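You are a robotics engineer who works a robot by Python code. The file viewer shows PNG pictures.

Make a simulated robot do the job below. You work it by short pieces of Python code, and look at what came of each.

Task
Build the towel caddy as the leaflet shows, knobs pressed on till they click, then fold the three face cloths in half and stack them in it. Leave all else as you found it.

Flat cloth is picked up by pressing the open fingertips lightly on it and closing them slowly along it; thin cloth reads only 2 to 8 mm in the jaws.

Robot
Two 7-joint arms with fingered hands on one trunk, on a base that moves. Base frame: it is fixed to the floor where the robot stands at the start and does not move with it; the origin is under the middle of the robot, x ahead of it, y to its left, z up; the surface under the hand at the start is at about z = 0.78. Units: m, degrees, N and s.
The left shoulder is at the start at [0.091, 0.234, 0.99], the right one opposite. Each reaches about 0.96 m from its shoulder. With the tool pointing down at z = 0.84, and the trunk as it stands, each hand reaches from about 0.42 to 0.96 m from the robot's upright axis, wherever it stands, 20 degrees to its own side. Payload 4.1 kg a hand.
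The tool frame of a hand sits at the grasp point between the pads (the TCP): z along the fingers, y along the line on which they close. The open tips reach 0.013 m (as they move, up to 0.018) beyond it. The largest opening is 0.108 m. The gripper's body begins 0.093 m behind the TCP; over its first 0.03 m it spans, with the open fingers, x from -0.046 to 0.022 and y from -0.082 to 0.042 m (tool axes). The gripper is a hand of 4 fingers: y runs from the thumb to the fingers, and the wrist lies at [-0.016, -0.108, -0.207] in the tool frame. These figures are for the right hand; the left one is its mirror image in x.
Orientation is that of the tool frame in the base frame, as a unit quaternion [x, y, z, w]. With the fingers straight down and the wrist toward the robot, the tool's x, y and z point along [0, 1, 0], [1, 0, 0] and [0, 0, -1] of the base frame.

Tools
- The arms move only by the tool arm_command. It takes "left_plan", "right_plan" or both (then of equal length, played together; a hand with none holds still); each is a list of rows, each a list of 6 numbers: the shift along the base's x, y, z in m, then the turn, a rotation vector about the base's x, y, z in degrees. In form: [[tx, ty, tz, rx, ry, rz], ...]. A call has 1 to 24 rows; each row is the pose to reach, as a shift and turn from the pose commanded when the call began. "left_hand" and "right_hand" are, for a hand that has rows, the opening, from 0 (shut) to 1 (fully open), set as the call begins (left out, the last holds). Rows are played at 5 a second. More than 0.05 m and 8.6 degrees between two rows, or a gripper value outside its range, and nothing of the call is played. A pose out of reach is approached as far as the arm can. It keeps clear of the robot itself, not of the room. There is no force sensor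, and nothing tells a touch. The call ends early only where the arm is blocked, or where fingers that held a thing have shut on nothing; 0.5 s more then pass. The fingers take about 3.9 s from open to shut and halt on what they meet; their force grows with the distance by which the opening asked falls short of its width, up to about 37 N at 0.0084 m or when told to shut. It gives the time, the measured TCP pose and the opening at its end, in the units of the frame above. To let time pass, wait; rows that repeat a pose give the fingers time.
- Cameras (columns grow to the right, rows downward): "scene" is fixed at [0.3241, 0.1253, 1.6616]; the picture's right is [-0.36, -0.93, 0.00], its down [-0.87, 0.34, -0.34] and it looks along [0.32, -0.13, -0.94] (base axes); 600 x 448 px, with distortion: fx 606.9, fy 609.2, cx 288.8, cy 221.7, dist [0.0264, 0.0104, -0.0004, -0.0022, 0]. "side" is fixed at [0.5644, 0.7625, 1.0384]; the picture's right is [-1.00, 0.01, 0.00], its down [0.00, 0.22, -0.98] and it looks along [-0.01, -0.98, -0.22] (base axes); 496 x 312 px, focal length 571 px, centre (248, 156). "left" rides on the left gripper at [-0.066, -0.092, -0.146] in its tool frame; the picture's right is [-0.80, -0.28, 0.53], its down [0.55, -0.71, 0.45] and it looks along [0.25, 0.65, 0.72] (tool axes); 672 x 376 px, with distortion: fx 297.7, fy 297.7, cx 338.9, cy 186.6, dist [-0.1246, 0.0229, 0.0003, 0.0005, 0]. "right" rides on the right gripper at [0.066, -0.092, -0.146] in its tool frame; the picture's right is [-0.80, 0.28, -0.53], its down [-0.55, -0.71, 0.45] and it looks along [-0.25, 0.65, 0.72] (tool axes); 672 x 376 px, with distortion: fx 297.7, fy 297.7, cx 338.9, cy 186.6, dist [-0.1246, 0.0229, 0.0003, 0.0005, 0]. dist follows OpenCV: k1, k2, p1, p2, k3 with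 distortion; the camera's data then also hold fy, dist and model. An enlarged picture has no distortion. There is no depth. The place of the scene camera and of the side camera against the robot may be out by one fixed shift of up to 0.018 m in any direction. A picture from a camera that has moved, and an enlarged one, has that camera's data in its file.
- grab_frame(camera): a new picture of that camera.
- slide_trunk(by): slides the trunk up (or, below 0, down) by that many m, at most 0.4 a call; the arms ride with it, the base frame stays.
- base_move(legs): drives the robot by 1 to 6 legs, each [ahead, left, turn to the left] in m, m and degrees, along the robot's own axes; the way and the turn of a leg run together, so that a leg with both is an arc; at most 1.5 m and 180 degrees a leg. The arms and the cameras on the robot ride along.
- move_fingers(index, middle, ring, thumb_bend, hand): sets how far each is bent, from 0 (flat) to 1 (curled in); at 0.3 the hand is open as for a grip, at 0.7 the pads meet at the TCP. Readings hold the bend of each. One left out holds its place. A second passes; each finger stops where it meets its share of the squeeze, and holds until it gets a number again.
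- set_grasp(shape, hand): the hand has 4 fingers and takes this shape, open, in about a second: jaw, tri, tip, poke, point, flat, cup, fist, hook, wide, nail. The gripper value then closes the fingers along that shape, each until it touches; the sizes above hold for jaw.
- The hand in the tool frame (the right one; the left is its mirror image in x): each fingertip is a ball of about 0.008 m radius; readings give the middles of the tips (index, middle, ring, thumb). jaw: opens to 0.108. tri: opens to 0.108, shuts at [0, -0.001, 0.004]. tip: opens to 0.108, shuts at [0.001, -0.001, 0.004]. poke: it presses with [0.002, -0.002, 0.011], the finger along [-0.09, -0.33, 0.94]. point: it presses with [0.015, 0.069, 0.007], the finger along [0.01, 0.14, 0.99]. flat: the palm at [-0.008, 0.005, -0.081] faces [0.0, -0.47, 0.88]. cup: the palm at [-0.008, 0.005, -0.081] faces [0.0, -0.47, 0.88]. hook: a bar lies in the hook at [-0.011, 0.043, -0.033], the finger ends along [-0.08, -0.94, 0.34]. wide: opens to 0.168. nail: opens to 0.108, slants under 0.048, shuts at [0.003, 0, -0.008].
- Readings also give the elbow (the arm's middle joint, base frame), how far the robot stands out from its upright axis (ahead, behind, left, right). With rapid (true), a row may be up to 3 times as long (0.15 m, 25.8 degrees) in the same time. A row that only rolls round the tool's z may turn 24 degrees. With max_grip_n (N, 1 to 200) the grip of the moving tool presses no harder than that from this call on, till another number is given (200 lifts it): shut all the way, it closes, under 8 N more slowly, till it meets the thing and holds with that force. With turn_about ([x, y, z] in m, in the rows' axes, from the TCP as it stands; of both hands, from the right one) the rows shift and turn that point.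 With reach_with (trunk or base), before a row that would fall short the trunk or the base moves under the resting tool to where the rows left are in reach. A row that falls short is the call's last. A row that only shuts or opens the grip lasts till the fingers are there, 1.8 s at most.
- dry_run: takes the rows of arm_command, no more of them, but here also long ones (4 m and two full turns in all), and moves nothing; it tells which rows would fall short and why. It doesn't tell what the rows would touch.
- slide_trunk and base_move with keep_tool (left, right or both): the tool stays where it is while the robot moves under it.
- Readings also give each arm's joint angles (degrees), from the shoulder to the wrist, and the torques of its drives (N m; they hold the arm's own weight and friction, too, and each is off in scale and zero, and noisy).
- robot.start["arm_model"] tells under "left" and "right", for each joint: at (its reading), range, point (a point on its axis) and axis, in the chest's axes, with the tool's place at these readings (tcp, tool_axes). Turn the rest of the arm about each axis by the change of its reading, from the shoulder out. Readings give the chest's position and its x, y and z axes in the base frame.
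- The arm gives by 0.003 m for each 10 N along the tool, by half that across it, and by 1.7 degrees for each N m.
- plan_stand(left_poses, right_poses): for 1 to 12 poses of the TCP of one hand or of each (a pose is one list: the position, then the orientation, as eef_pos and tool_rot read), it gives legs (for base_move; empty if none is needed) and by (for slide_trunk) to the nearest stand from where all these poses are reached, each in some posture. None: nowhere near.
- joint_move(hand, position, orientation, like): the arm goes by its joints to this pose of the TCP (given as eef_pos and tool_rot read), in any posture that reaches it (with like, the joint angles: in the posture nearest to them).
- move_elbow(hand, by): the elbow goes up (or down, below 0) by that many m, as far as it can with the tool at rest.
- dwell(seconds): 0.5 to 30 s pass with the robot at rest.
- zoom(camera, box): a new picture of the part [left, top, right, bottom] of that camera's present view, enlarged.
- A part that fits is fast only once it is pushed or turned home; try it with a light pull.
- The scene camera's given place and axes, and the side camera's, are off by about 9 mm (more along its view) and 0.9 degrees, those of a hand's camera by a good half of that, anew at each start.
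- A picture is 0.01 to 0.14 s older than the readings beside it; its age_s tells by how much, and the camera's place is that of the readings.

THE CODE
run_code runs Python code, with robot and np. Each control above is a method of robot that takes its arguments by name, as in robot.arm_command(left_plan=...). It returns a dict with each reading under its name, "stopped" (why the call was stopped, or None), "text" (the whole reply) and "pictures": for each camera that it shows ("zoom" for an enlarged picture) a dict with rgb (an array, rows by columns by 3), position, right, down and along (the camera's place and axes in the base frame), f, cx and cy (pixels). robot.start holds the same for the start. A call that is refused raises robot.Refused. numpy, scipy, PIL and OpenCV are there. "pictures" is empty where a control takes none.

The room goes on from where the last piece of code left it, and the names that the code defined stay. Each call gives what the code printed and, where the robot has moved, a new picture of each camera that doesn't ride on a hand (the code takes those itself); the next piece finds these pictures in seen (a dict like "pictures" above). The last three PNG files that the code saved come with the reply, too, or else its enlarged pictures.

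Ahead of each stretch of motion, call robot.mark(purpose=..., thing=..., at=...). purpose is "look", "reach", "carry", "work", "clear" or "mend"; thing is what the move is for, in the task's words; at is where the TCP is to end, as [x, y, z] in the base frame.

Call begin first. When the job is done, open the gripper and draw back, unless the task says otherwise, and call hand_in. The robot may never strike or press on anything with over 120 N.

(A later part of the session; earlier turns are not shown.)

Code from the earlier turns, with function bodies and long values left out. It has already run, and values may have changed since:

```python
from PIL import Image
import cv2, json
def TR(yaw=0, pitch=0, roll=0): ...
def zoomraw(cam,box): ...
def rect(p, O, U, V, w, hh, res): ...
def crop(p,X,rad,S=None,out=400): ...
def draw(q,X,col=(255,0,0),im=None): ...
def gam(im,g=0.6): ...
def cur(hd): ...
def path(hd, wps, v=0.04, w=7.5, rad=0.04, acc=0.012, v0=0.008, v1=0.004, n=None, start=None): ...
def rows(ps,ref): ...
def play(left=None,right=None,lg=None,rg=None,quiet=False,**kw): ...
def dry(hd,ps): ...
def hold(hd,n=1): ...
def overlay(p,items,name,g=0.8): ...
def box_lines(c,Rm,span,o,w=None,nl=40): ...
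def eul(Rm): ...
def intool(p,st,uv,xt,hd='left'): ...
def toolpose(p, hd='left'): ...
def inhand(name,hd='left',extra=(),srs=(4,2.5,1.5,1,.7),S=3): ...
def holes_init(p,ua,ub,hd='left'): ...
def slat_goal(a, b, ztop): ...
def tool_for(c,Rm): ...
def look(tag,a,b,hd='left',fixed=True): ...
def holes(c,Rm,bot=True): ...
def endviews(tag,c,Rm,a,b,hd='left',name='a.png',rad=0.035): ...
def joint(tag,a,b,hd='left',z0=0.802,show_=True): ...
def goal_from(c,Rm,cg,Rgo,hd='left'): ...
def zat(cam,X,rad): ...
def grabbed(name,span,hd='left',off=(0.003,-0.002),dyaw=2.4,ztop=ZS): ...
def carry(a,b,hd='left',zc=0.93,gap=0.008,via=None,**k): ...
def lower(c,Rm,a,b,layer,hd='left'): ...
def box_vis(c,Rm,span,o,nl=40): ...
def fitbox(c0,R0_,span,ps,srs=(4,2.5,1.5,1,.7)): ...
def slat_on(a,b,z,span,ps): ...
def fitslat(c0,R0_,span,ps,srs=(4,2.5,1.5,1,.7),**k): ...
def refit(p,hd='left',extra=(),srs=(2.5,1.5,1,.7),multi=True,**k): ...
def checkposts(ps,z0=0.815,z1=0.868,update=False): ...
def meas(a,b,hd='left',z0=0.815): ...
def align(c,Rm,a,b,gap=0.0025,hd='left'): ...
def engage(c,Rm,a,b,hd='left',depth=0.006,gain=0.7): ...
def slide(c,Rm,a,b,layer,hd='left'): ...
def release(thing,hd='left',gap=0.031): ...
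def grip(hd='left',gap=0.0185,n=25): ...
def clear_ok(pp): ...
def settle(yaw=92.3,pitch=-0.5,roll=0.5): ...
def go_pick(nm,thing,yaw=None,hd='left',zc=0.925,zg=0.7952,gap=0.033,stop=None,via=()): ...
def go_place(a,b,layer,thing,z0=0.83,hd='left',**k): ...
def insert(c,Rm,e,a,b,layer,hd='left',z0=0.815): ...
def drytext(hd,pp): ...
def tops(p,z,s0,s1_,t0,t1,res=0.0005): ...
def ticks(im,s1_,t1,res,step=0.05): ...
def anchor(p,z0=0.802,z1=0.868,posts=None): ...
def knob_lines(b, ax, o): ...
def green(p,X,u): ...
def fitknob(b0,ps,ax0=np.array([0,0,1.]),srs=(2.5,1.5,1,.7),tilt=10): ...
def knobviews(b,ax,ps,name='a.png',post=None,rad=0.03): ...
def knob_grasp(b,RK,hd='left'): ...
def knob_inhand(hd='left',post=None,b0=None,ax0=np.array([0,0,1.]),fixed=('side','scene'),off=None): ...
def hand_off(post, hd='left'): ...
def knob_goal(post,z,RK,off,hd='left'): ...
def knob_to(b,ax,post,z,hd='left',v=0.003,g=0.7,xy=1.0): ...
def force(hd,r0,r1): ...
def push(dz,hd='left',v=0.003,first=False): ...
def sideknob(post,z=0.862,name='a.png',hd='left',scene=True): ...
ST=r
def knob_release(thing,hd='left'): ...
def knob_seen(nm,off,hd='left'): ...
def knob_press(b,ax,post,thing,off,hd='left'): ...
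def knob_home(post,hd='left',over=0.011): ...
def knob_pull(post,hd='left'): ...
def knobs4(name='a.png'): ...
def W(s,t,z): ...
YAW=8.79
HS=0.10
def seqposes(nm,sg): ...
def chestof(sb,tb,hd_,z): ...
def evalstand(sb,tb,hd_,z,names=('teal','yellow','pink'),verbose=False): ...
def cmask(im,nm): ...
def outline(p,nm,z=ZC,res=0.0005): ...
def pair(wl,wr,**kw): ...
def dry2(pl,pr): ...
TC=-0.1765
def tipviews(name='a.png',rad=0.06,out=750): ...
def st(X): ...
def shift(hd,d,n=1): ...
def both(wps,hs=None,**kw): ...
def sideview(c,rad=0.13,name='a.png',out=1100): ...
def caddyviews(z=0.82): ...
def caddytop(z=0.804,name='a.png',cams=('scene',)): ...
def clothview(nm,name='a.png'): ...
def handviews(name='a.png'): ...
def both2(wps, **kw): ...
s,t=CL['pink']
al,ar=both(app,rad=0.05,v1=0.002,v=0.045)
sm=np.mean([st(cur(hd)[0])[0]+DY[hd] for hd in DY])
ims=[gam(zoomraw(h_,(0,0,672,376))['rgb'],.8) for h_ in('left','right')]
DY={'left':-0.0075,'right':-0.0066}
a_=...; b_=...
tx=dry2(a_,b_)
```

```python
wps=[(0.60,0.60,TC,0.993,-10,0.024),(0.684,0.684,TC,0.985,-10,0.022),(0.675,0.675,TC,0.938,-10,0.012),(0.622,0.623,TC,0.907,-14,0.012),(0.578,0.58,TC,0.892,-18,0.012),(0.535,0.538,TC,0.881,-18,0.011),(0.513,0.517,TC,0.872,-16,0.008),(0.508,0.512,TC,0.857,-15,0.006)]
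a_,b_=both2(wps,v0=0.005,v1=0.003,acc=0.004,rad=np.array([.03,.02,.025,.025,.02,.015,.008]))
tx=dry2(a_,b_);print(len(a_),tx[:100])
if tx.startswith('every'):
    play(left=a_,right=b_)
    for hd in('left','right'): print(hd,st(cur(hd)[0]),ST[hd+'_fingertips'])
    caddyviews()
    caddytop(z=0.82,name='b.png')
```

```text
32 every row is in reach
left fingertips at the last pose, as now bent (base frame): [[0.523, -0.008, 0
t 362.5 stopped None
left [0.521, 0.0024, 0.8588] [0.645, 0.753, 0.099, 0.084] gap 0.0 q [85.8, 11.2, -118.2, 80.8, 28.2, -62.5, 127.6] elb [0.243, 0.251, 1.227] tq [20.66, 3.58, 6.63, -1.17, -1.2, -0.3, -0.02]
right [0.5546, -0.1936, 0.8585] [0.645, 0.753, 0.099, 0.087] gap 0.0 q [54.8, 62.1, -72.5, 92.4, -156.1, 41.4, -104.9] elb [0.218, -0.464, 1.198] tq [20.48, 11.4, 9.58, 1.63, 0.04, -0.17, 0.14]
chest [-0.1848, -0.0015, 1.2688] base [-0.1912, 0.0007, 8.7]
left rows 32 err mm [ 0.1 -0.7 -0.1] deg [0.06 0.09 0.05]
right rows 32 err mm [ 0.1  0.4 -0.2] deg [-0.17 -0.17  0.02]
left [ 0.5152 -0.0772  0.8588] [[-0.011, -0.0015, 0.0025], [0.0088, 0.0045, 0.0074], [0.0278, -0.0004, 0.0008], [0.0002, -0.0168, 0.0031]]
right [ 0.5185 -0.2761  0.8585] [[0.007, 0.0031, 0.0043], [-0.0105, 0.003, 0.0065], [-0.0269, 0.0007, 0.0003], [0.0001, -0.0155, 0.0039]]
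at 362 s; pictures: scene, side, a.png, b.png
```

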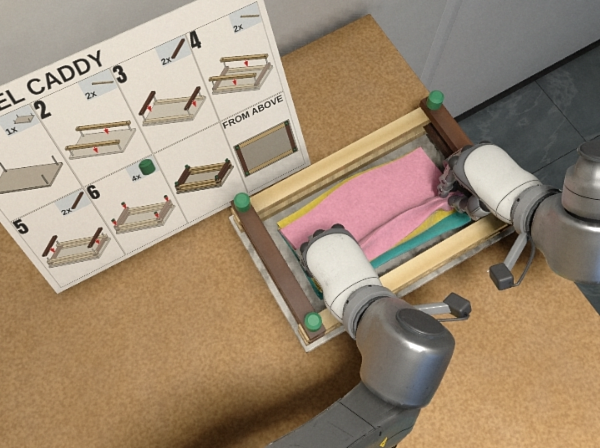

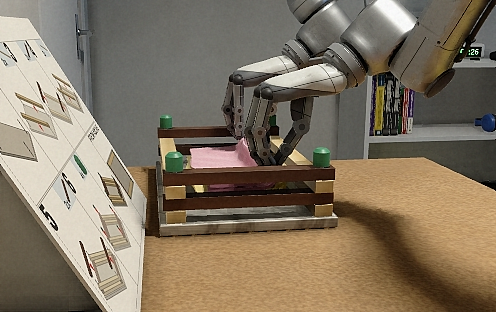

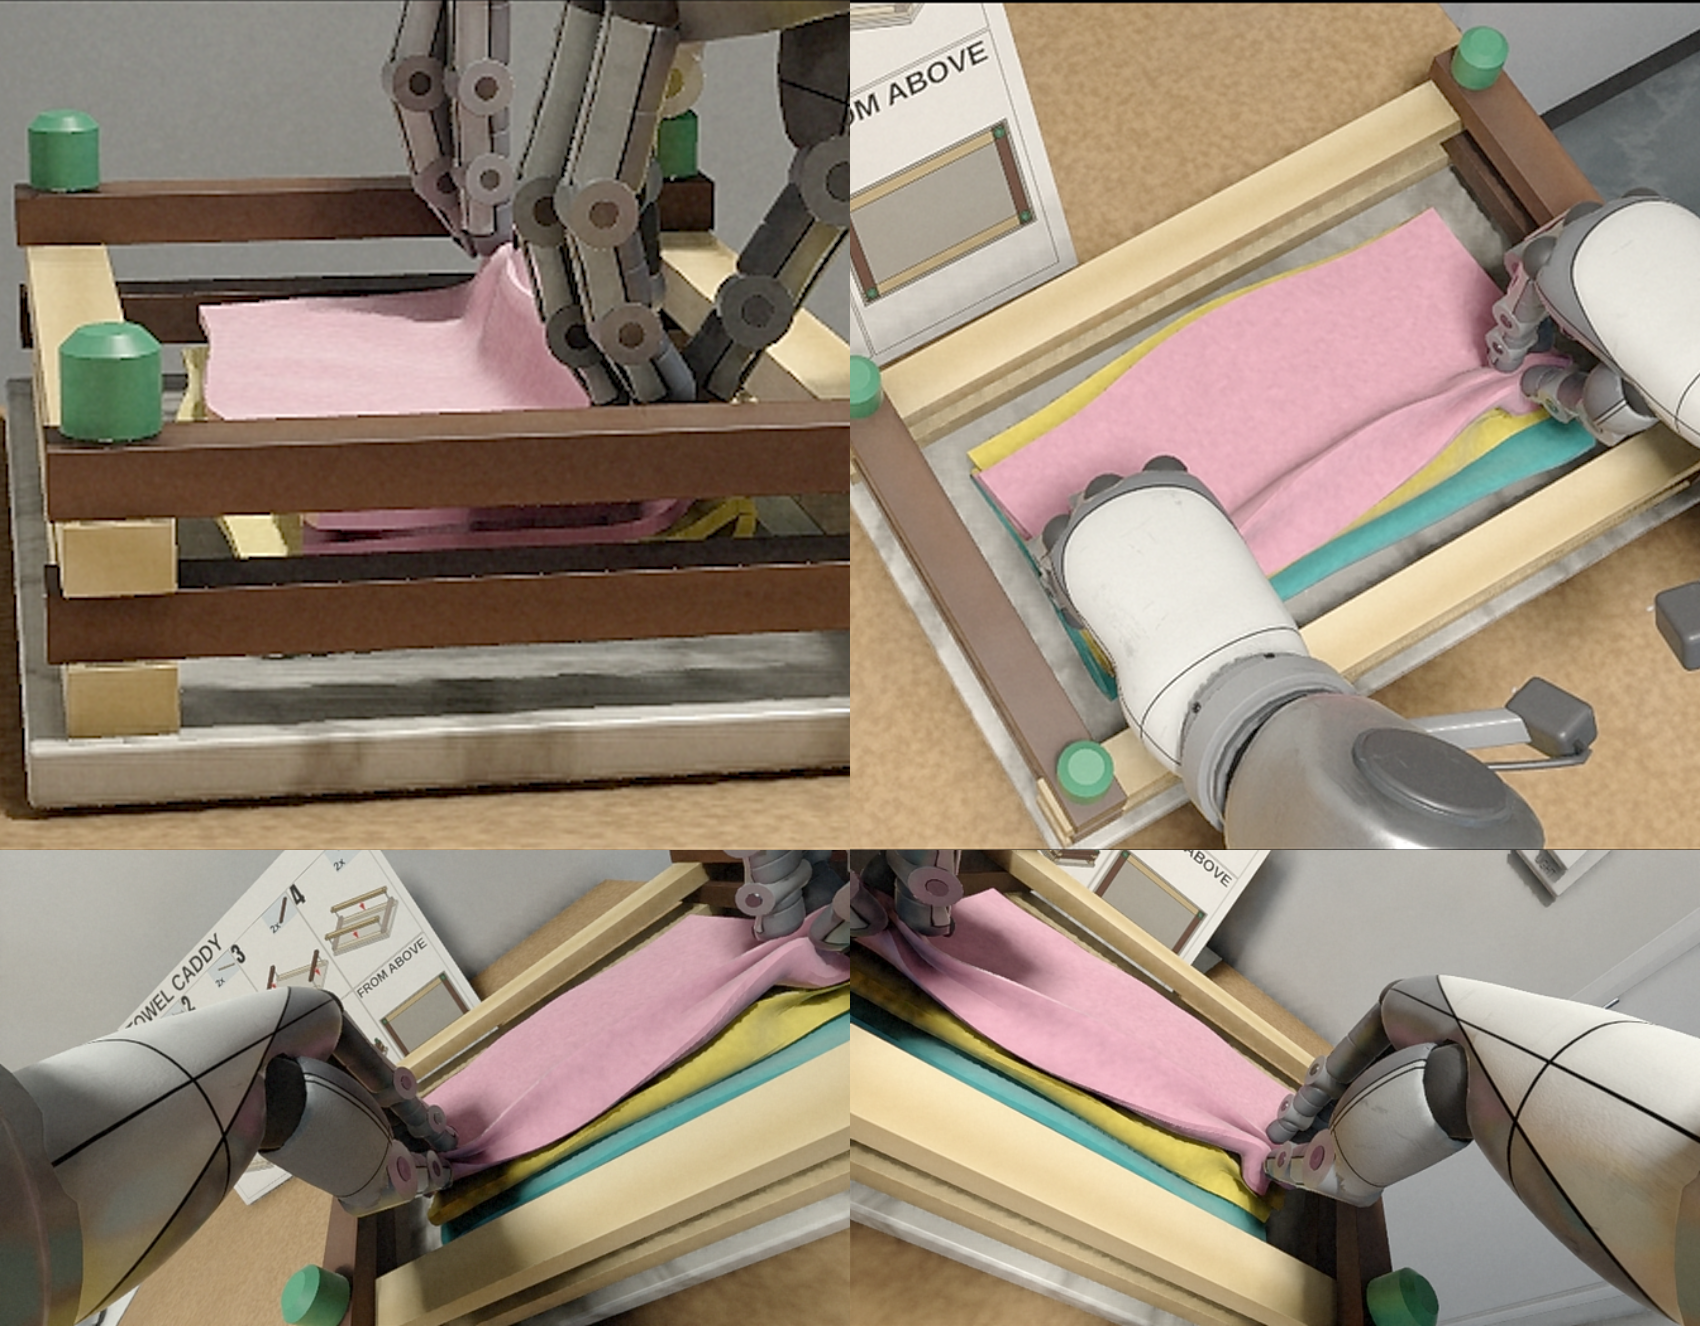

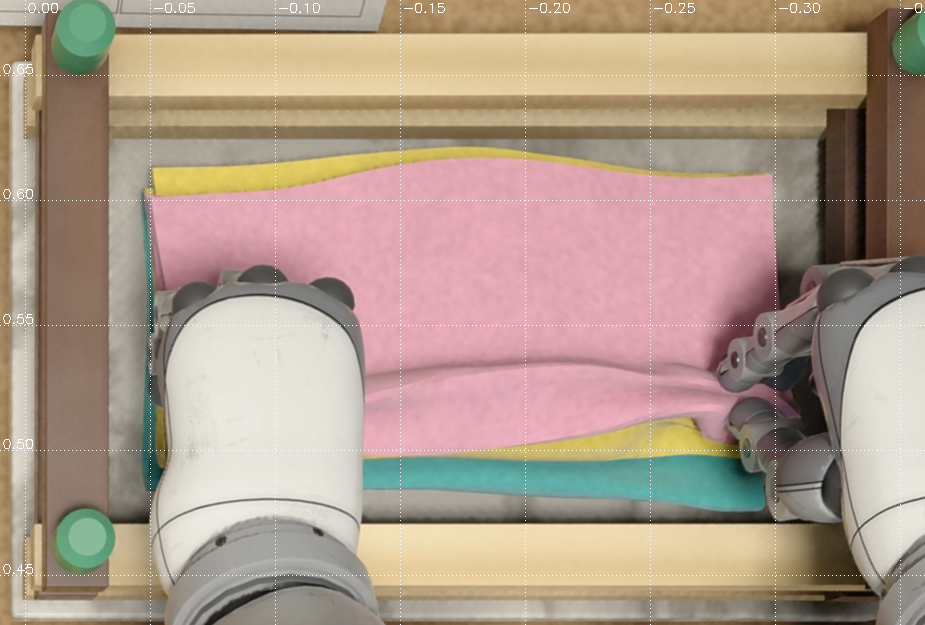

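```python
a_,b_=both2([(0.502,0.502,TC,0.858,-15,0.004)],v0=0.003,v1=0.003)
play(left=a_,right=b_,quiet=True)
robot.mark(purpose='clear',thing='pink face cloth',at=list(map(float,W(0.48,TC-HS,0.93))))
play(left=hold('left',1),right=hold('right',1),lg=0.022/0.108,rg=0.022/0.108,quiet=True)
DY={'left':0.0,'right':0.0}
a_,b_=both([(0.503,TC,0.878,-14,0.008),(0.485,TC,0.93,-8,0.02)],v0=0.004,rad=0.015)
play(left=a_,right=b_)
caddyviews()
caddytop(z=0.822,name='b.png')
```

```text
t 366.5 stopped None
left [0.4912, -0.002, 0.9306] [0.65, 0.756, 0.054, 0.047] gap 0.0246 q [94.0, 17.1, -113.2, 93.5, 39.7, -64.3, 122.7] elb [0.247, 0.271, 1.298] tq [20.61, 4.15, 7.03, -2.01, -1.19, -0.14, -0.11]
right [0.5215, -0.1998, 0.9303] [0.65, 0.757, 0.052, 0.044] gap 0.0234 q [62.9, 69.7, -75.1, 99.3, -136.9, 46.2, -114.2] elb [0.211, -0.484, 1.261] tq [20.62, 10.04, 9.62, 0.54, 0.29, -0.42, 0.13]
chest [-0.1851, -0.0017, 1.2703] base [-0.1912, 0.0007, 8.7]
left rows 7 err mm [ 0.2 -0.5  0.6] deg [-0.02 -0.22 -0.17]
right rows 7 err mm [-0.1 -0.7  0.3] deg [ 0.03  0.2  -0.09]
at 366 s; pictures: scene, side, a.png, b.png
```

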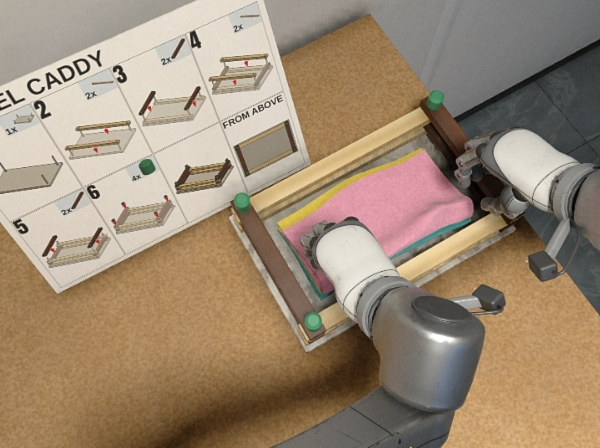

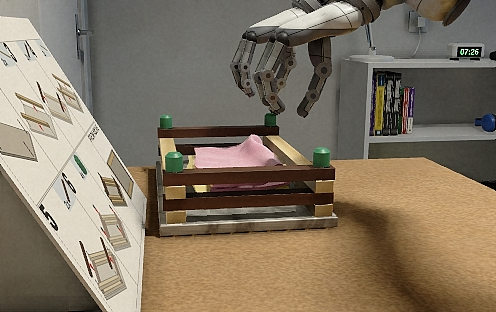

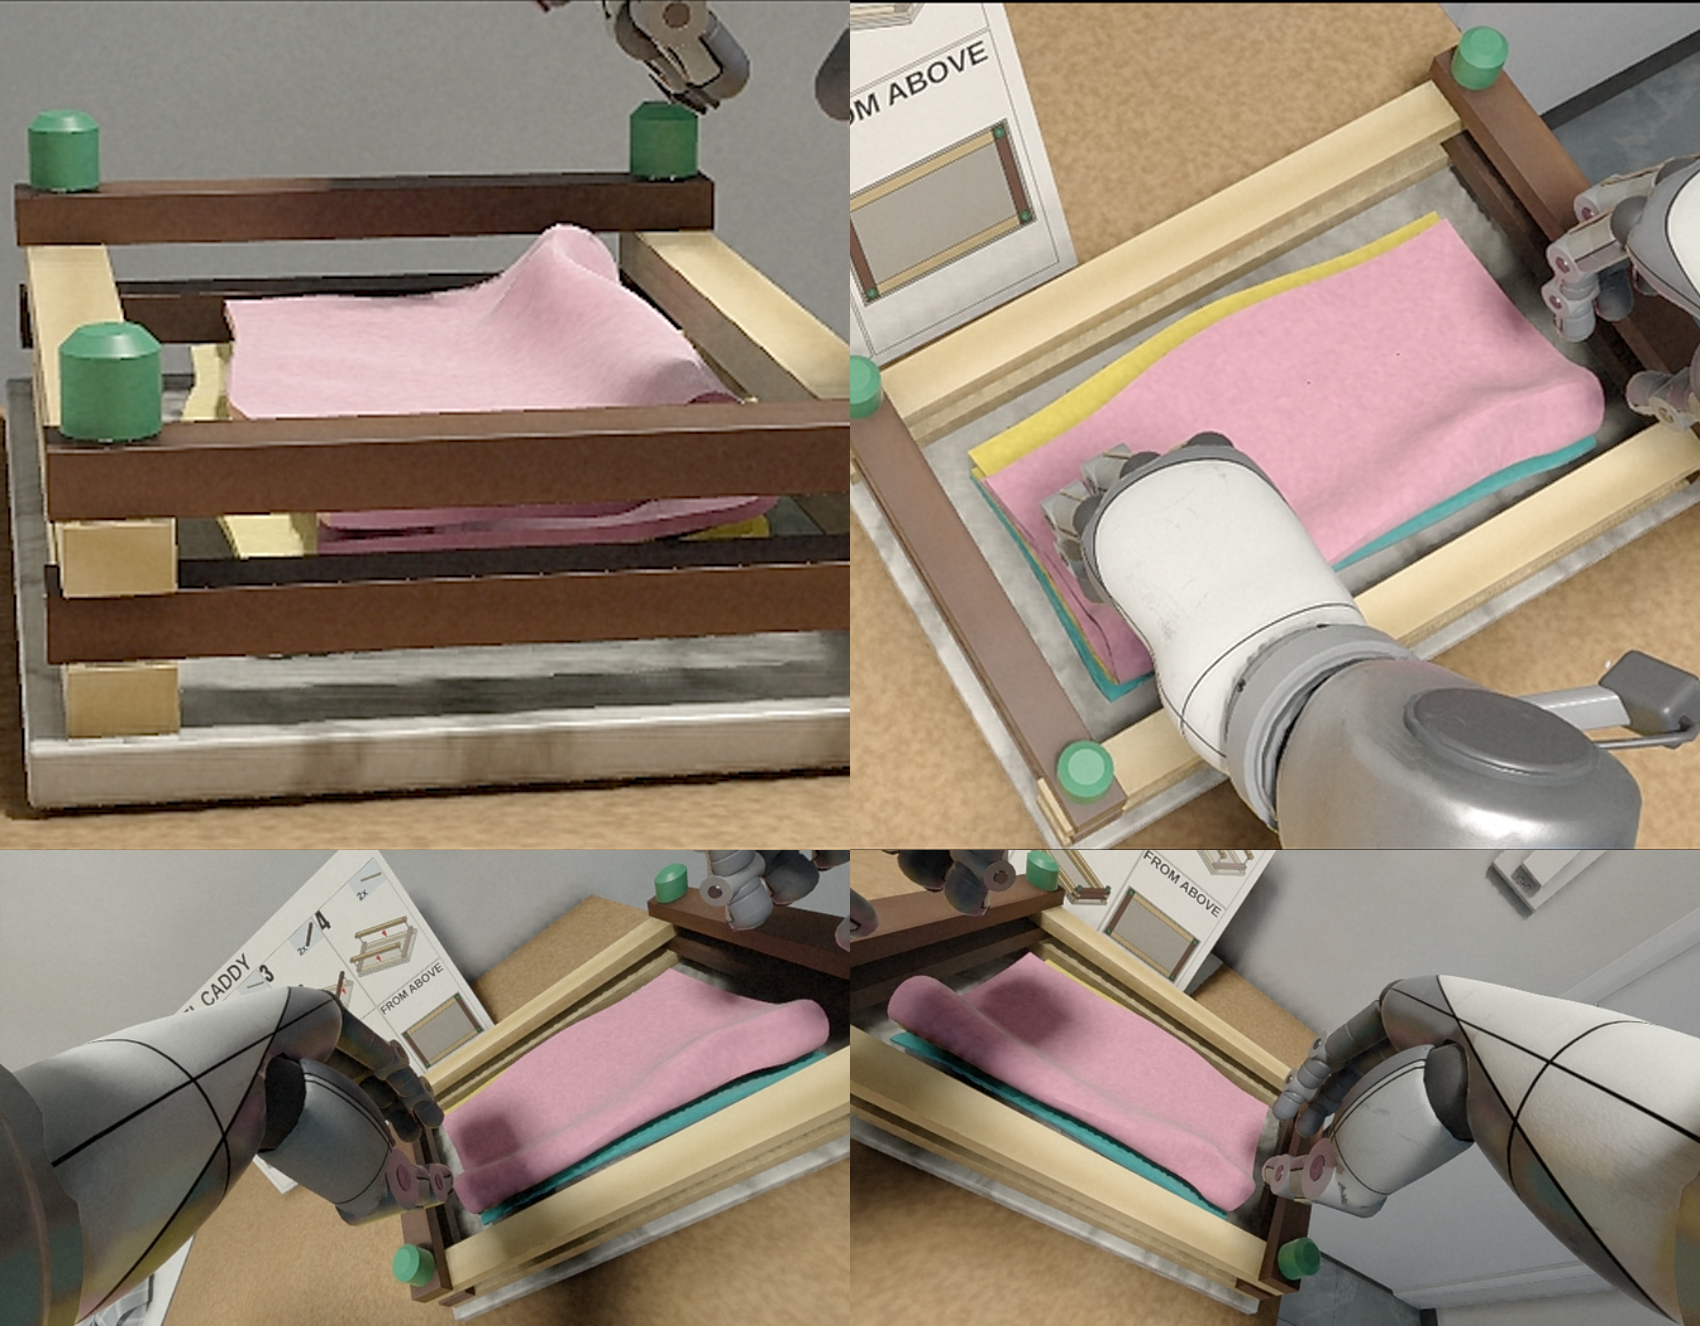

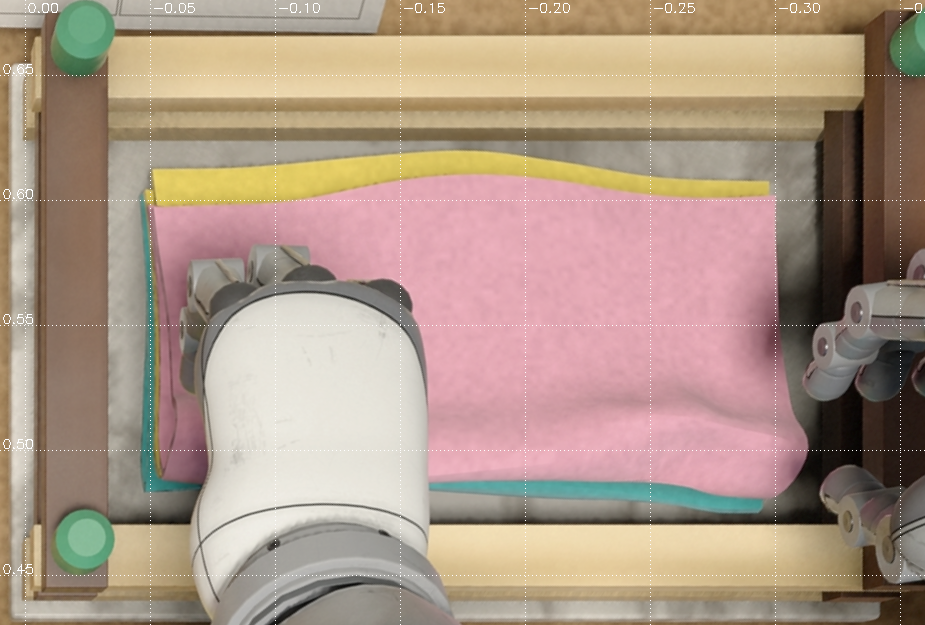

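```python
def planeview(p,tt,s0=0.44,s1=0.67,z0=0.785,z1=0.89,res=0.00016):
    O=W(s1,tt,z1);im=rect(p,O,-W(1,0,0),np.array([0,0,-1.]),int((s1-s0)/res),int((z1-z0)/res),res)[0].copy();im=gam(im,.7)
    for z in np.arange(0.79,z1,0.01):
        j=int((z1-z)/res);im[j,::5]=(255,255,255);cv2.putText(im,'%.2f'%z,(2,j-2),0,0.5,(255,255,0),1)
    for s_ in np.arange(0.46,s1,0.02):
        i=int((s1-s_)/res);im[::5,i]=(255,255,255);cv2.putText(im,'%.2f'%s_,(i+2,14),0,0.5,(255,255,0),1)
    return im
p=zat('side',W(0.555,TC,0.83),0.10)
Image.fromarray(np.vstack([planeview(p,-0.298),planeview(p,-0.054)])).save('a.png')
ims=[]
for hd,c in(('left',W(0.50,-0.26,0.835)),('right',W(0.50,-0.27,0.835)),('left',W(0.50,-0.08,0.835)),('scene',W(0.51,-0.27,0.835))):
    q=crop(zat(hd,c,0.06),c,0.06,out=700);ims.append(gam(q['rgb'],.75))
Image.fromarray(np.vstack([np.hstack(ims[:2]),np.hstack(ims[2:])])).save('b.png')
```

```text
at 366 s; pictures: a.png, b.png
```

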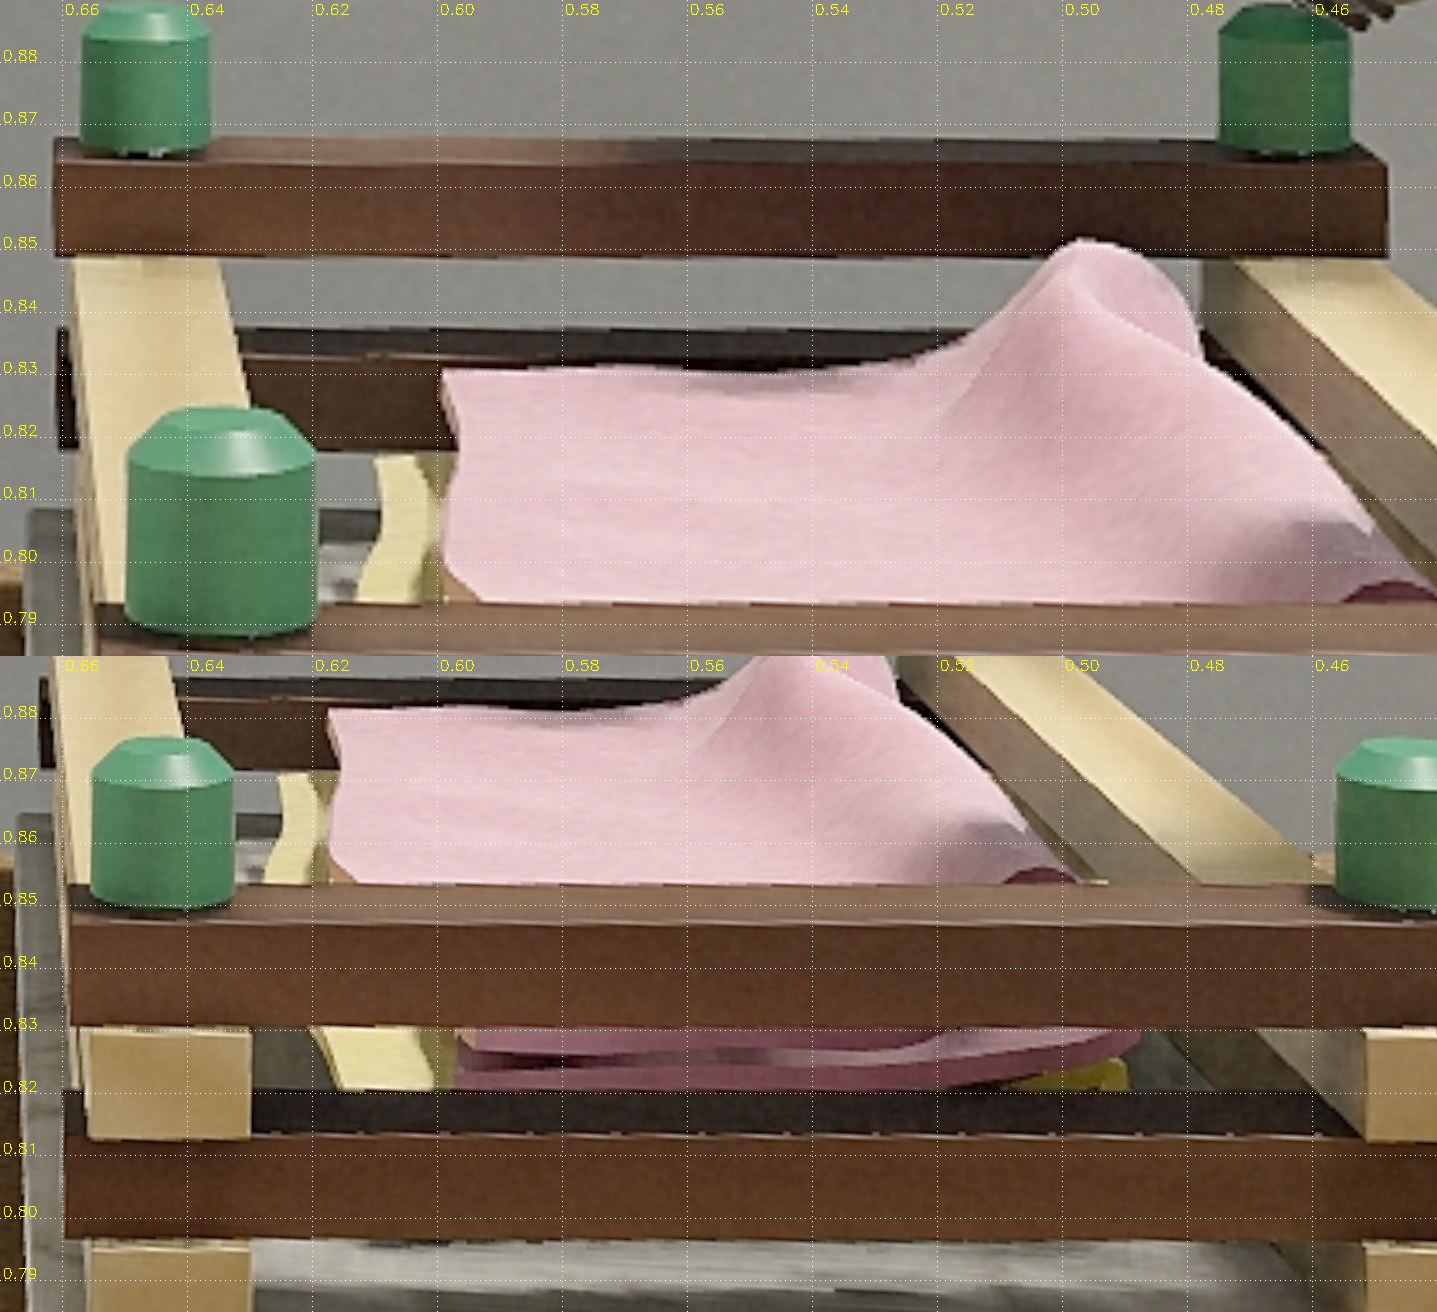

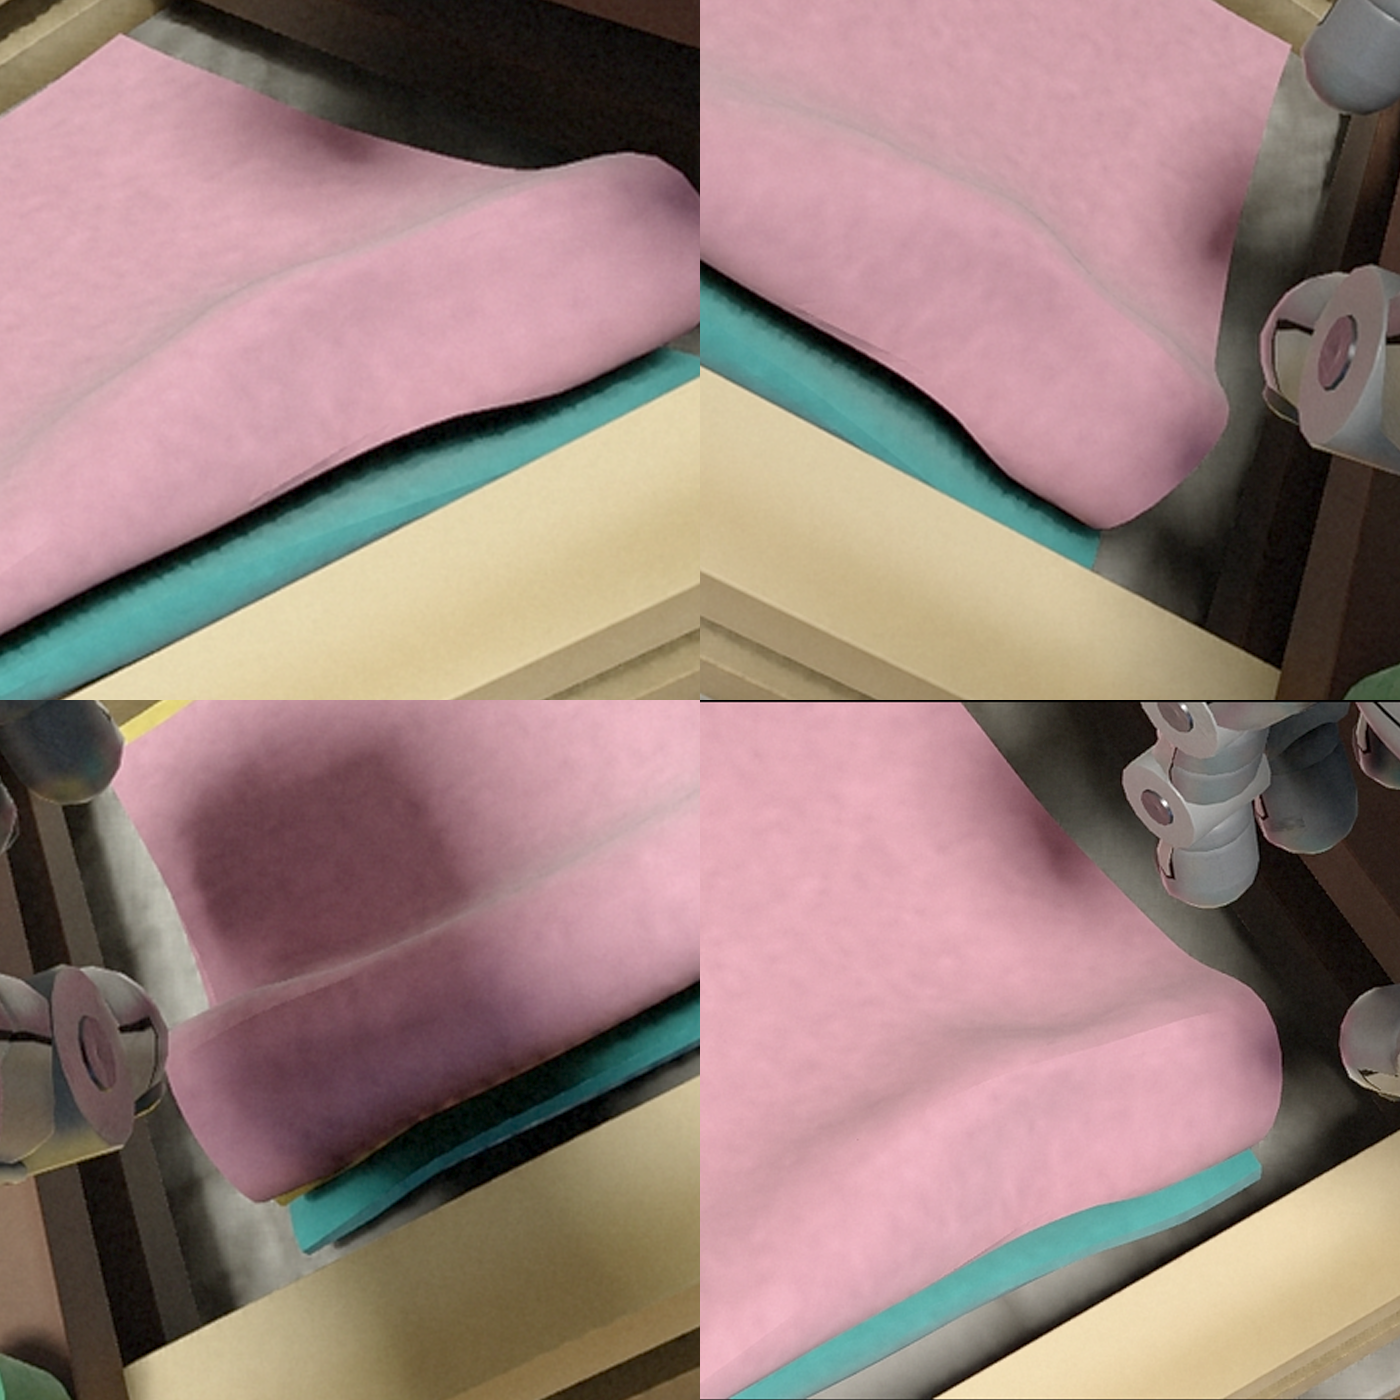

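```python
robot.mark(purpose='work',thing='fold of the pink face cloth',at=list(map(float,W(0.498,TC-0.097,0.847))))
r0=ST
a_,b_=both([(0.502,TC,0.89,-8,0.012),(0.501,TC,0.868,-8,0.008),(0.498,TC,0.847,-8,0.005)],hs=0.097,v0=0.005,v1=0.002,rad=0.015)
play(left=a_,right=b_,lg=0.004/0.108,rg=0.004/0.108,max_grip_n=15)
for hd in('left','right'): print(hd,st(cur(hd)[0]),force(hd,r0,ST).round(1))
caddyviews()
```

```text
t 369.3 stopped None
left [0.5044, -0.0017, 0.8466] [0.65, 0.757, 0.055, 0.046] gap 0.0048 q [86.4, 11.4, -117.3, 81.8, 34.9, -59.3, 123.9] elb [0.243, 0.251, 1.231] tq [20.26, 3.3, 6.76, -1.18, -1.2, -0.19, -0.02]
right [0.534, -0.1932, 0.8472] [0.65, 0.757, 0.052, 0.044] gap 0.0039 q [57.8, 62.3, -76.5, 90.8, -144.8, 41.4, -110.9] elb [0.224, -0.46, 1.209] tq [20.63, 11.71, 9.71, 1.45, 0.15, -0.21, 0.18]
chest [-0.1848, -0.0015, 1.2677] base [-0.1912, 0.0007, 8.7]
left rows 12 err mm [ 0.1  0.8 -0.4] deg [ 0.14 -0.2  -0.08]
right rows 12 err mm [0.1 1.  0.2] deg [ 0.03  0.2  -0.09]
left [ 0.4982 -0.0788  0.8466] [ 2.  -0.3 -0.3]
right [ 0.4982 -0.2725  0.8472] [ 5.1  1.5 -4.5]
at 369 s; pictures: scene, side, a.png
```

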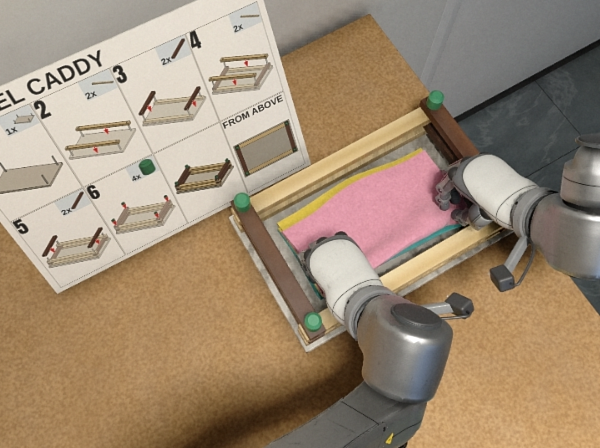

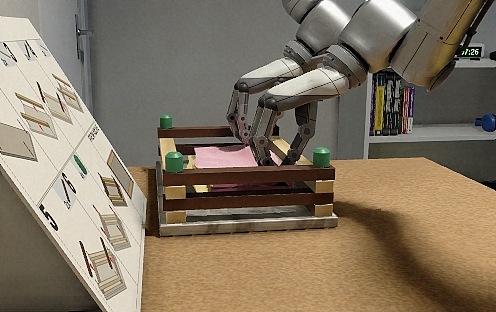

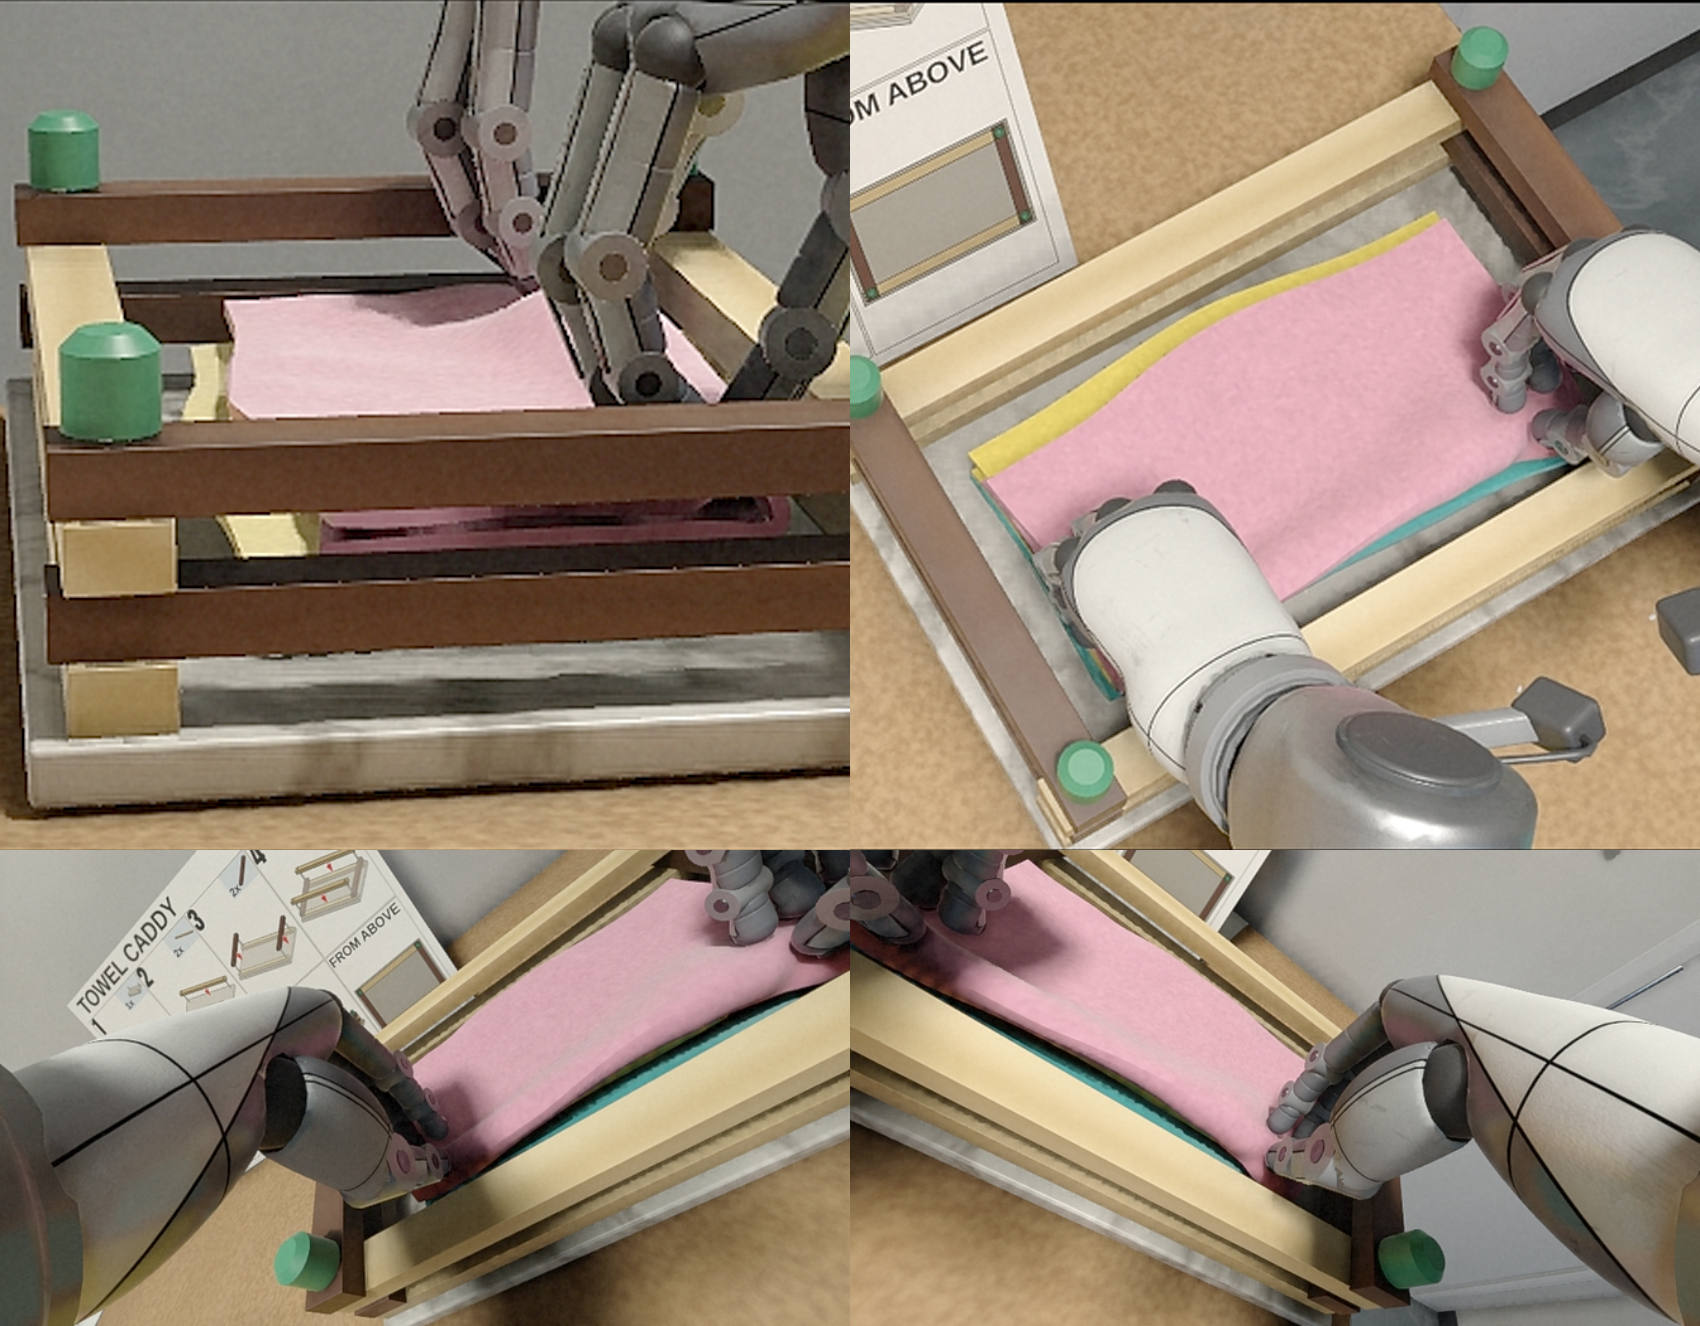

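```python
robot.mark(purpose='clear',thing='towel caddy',at=list(map(float,W(0.34,-0.28,1.0))))
a_,b_=both([(0.496,TC,0.90,-8,0.016)],hs=0.097,v0=0.005,v1=0.012)
play(left=a_,right=b_,quiet=True)
a_,b_=pair([(W(0.48,TC+0.11,0.965),TR(YAW,-5)),(W(0.35,0.16,1.0),TR(YAW,0))],[(W(0.48,TC-0.10,0.965),TR(YAW,-5)),(W(0.33,-0.29,1.0),TR(YAW,0))],rad=0.05,v=0.03)
tx=dry2(a_,b_);print(len(a_),tx[:200])
if tx.startswith('every'):
    play(left=a_,right=b_,lg=1,rg=1,max_grip_n=200)
caddytop(z=0.825,name='b.png')
p=zat('side',W(0.555,TC,0.83),0.10)
Image.fromarray(np.vstack([planeview(p,-0.298),planeview(p,-0.054)])).save('a.png')
```

```text
13 every row is in reach
left fingertips at the last pose, as now bent (base frame): [[0.332, 0.205, 0.996], [0.329, 0.223, 0.996], [0.327, 0.241, 1.0], [0.311, 0.209, 0.997]]
right fingertips at the las
t 373.8 stopped None
left [0.321, 0.2118, 1.0012] [0.651, 0.759, 0.002, 0.002] gap 0.1026 q [98.4, 57.0, -120.2, 138.3, 31.1, -66.6, 122.7] elb [0.138, 0.494, 1.387] tq [17.13, 1.86, 6.82, 1.83, -1.31, 0.08, -0.12]
right [0.3698, -0.2355, 0.9997] [0.653, 0.758, 0.003, -0.002] gap 0.1045 q [65.9, 88.8, -74.9, 125.5, -125.6, 54.6, -112.0] elb [0.127, -0.547, 1.334] tq [14.41, 8.62, 8.6, -0.38, 0.34, -0.34, 0.1]
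chest [-0.1866, -0.0004, 1.2683] base [-0.1912, 0.0007, 8.7]
left rows 13 err mm [-0.4  0.2  1.2] deg [ 0.02 -0.32 -0.03]
right rows 13 err mm [-0.6  0.7 -0.3] deg [ 0.41 -0.05 -0.28]
at 374 s; pictures: scene, side, b.png, a.png
```

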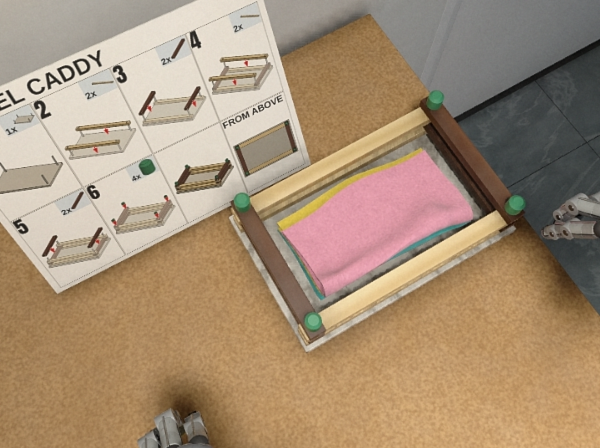

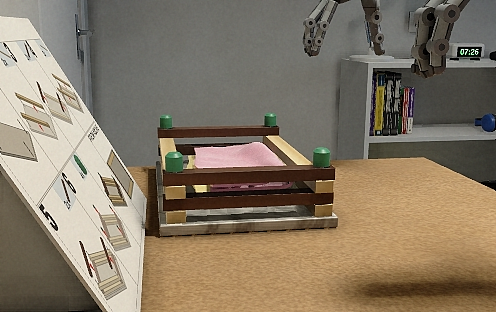

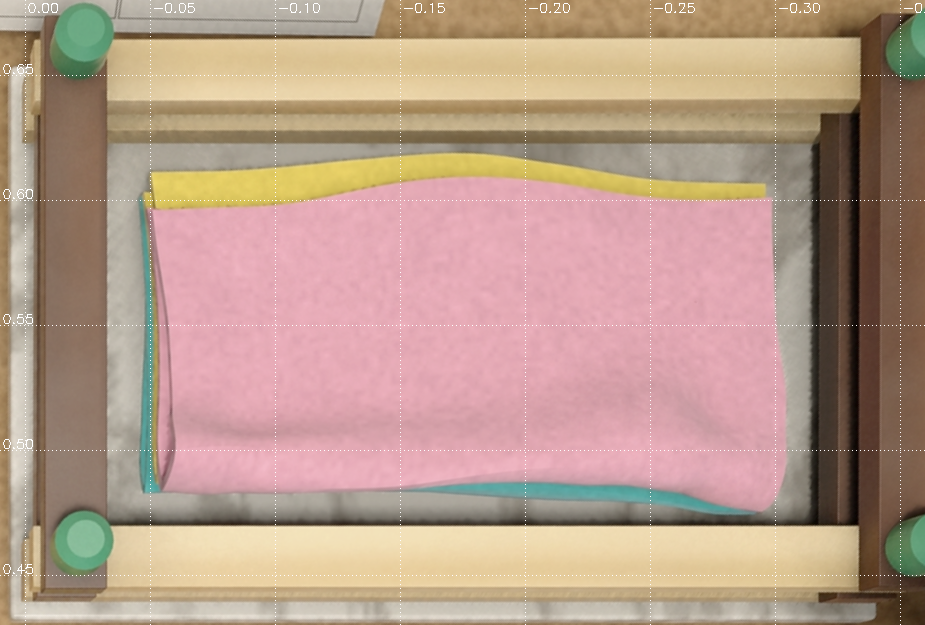

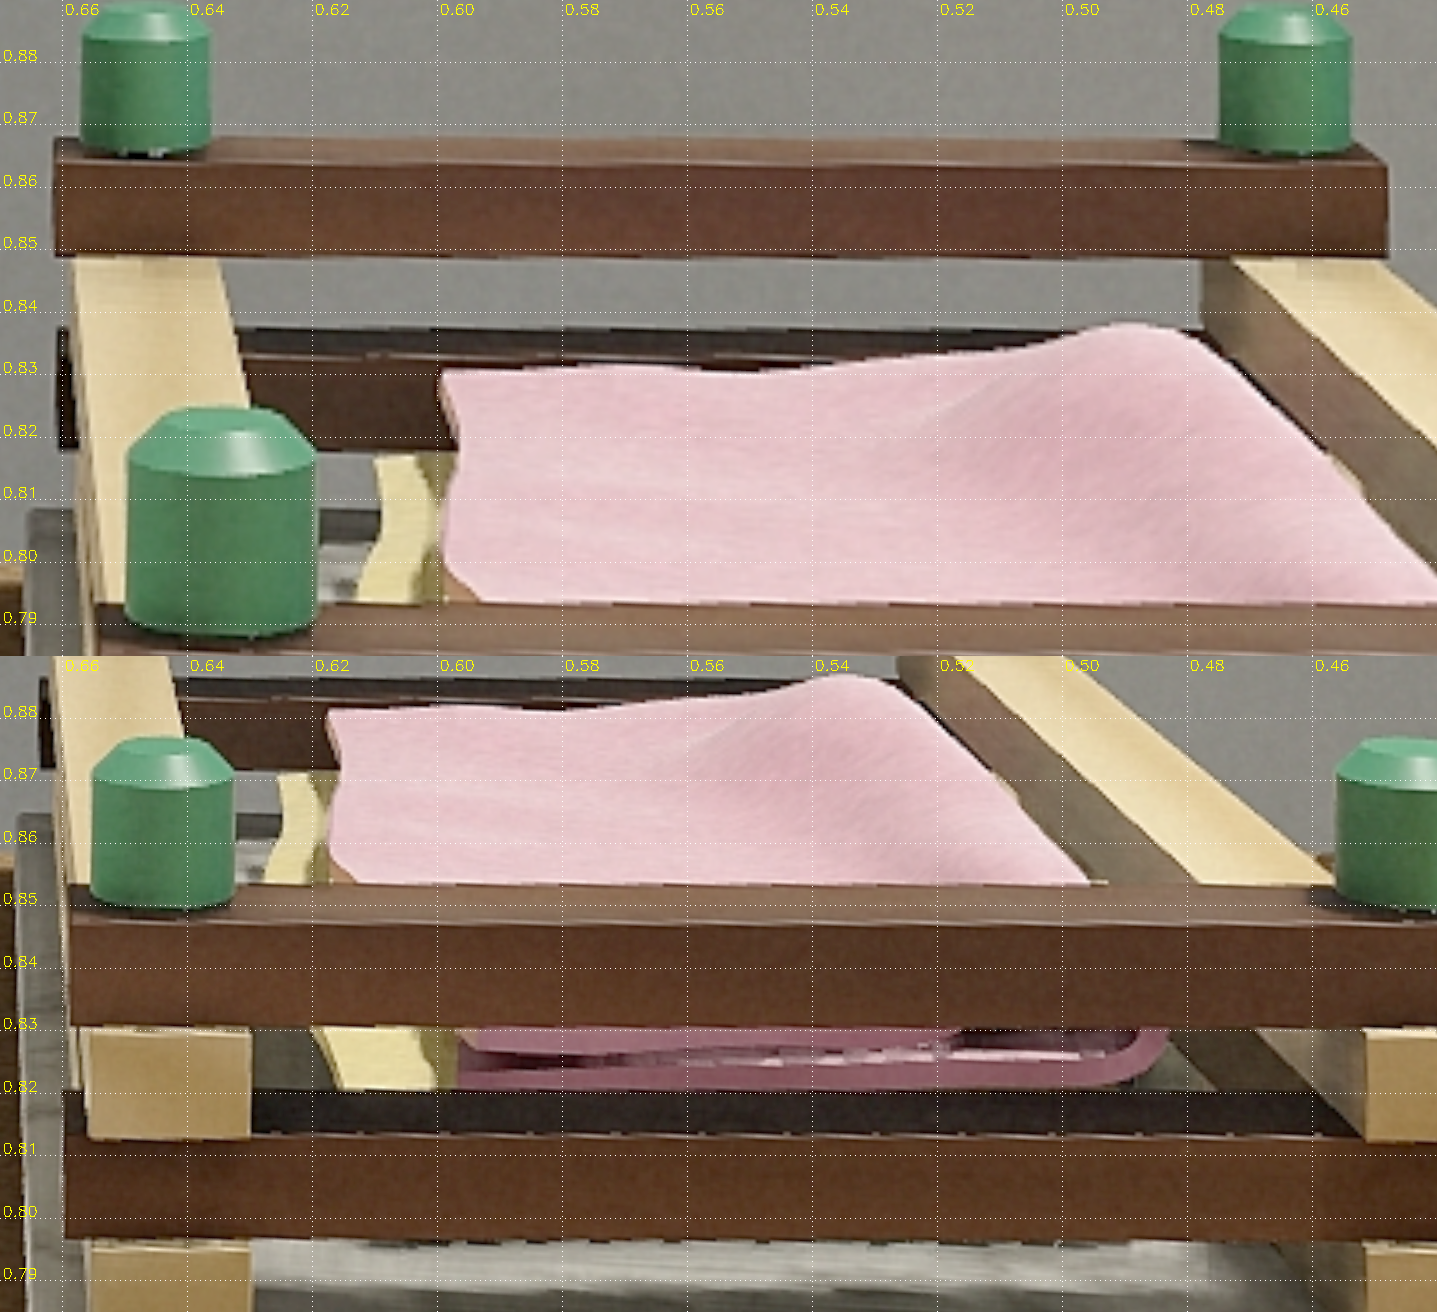

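```python
knobs4('b.png')
a=robot.start['pictures']['scene']['rgb'];b=robot.grab_frame(camera='scene')['pictures']['scene']['rgb']
c=W(0.545,-0.052,0.815);q=crop(zat('scene',c,0.075),c,0.075,out=900)
top=np.hstack([cv2.resize(a,(900,672)),cv2.resize(b,(900,672))])
c2=W(0.55,TC,0.82);q2=crop(zat('scene',c2,0.19),c2,0.19,out=900)
Image.fromarray(np.vstack([top,np.hstack([gam(q['rgb'],.8),q2['rgb']])])).save('a.png')
ga,gb=[cv2.cvtColor(i[60:190,10:200],cv2.COLOR_RGB2GRAY).astype(np.float32) for i in(a,b)]
print('leaflet shift px',cv2.phaseCorrelate(ga,gb))
```

```text
NL dx mm 0.1 z 0.8618 over slat 1.7 tilt 0.2 [(79, 106, 0.11)]
FL dx mm 0.1 z 0.862 over slat 2.0 tilt 0.1 [(95, 106, 0.1)]
NR dx mm 0.5 z 0.8611 over slat 1.9 tilt 0.0 [(91, 106, 0.11)]
FR dx mm 0.3 z 0.8614 over slat 2.1 tilt 0.2 [(94, 106, 0.11)]
leaflet shift px ((-0.28591255312463204, -0.12547453678719478), 0.8802832609341469)
at 374 s; pictures: b.png, a.png
```

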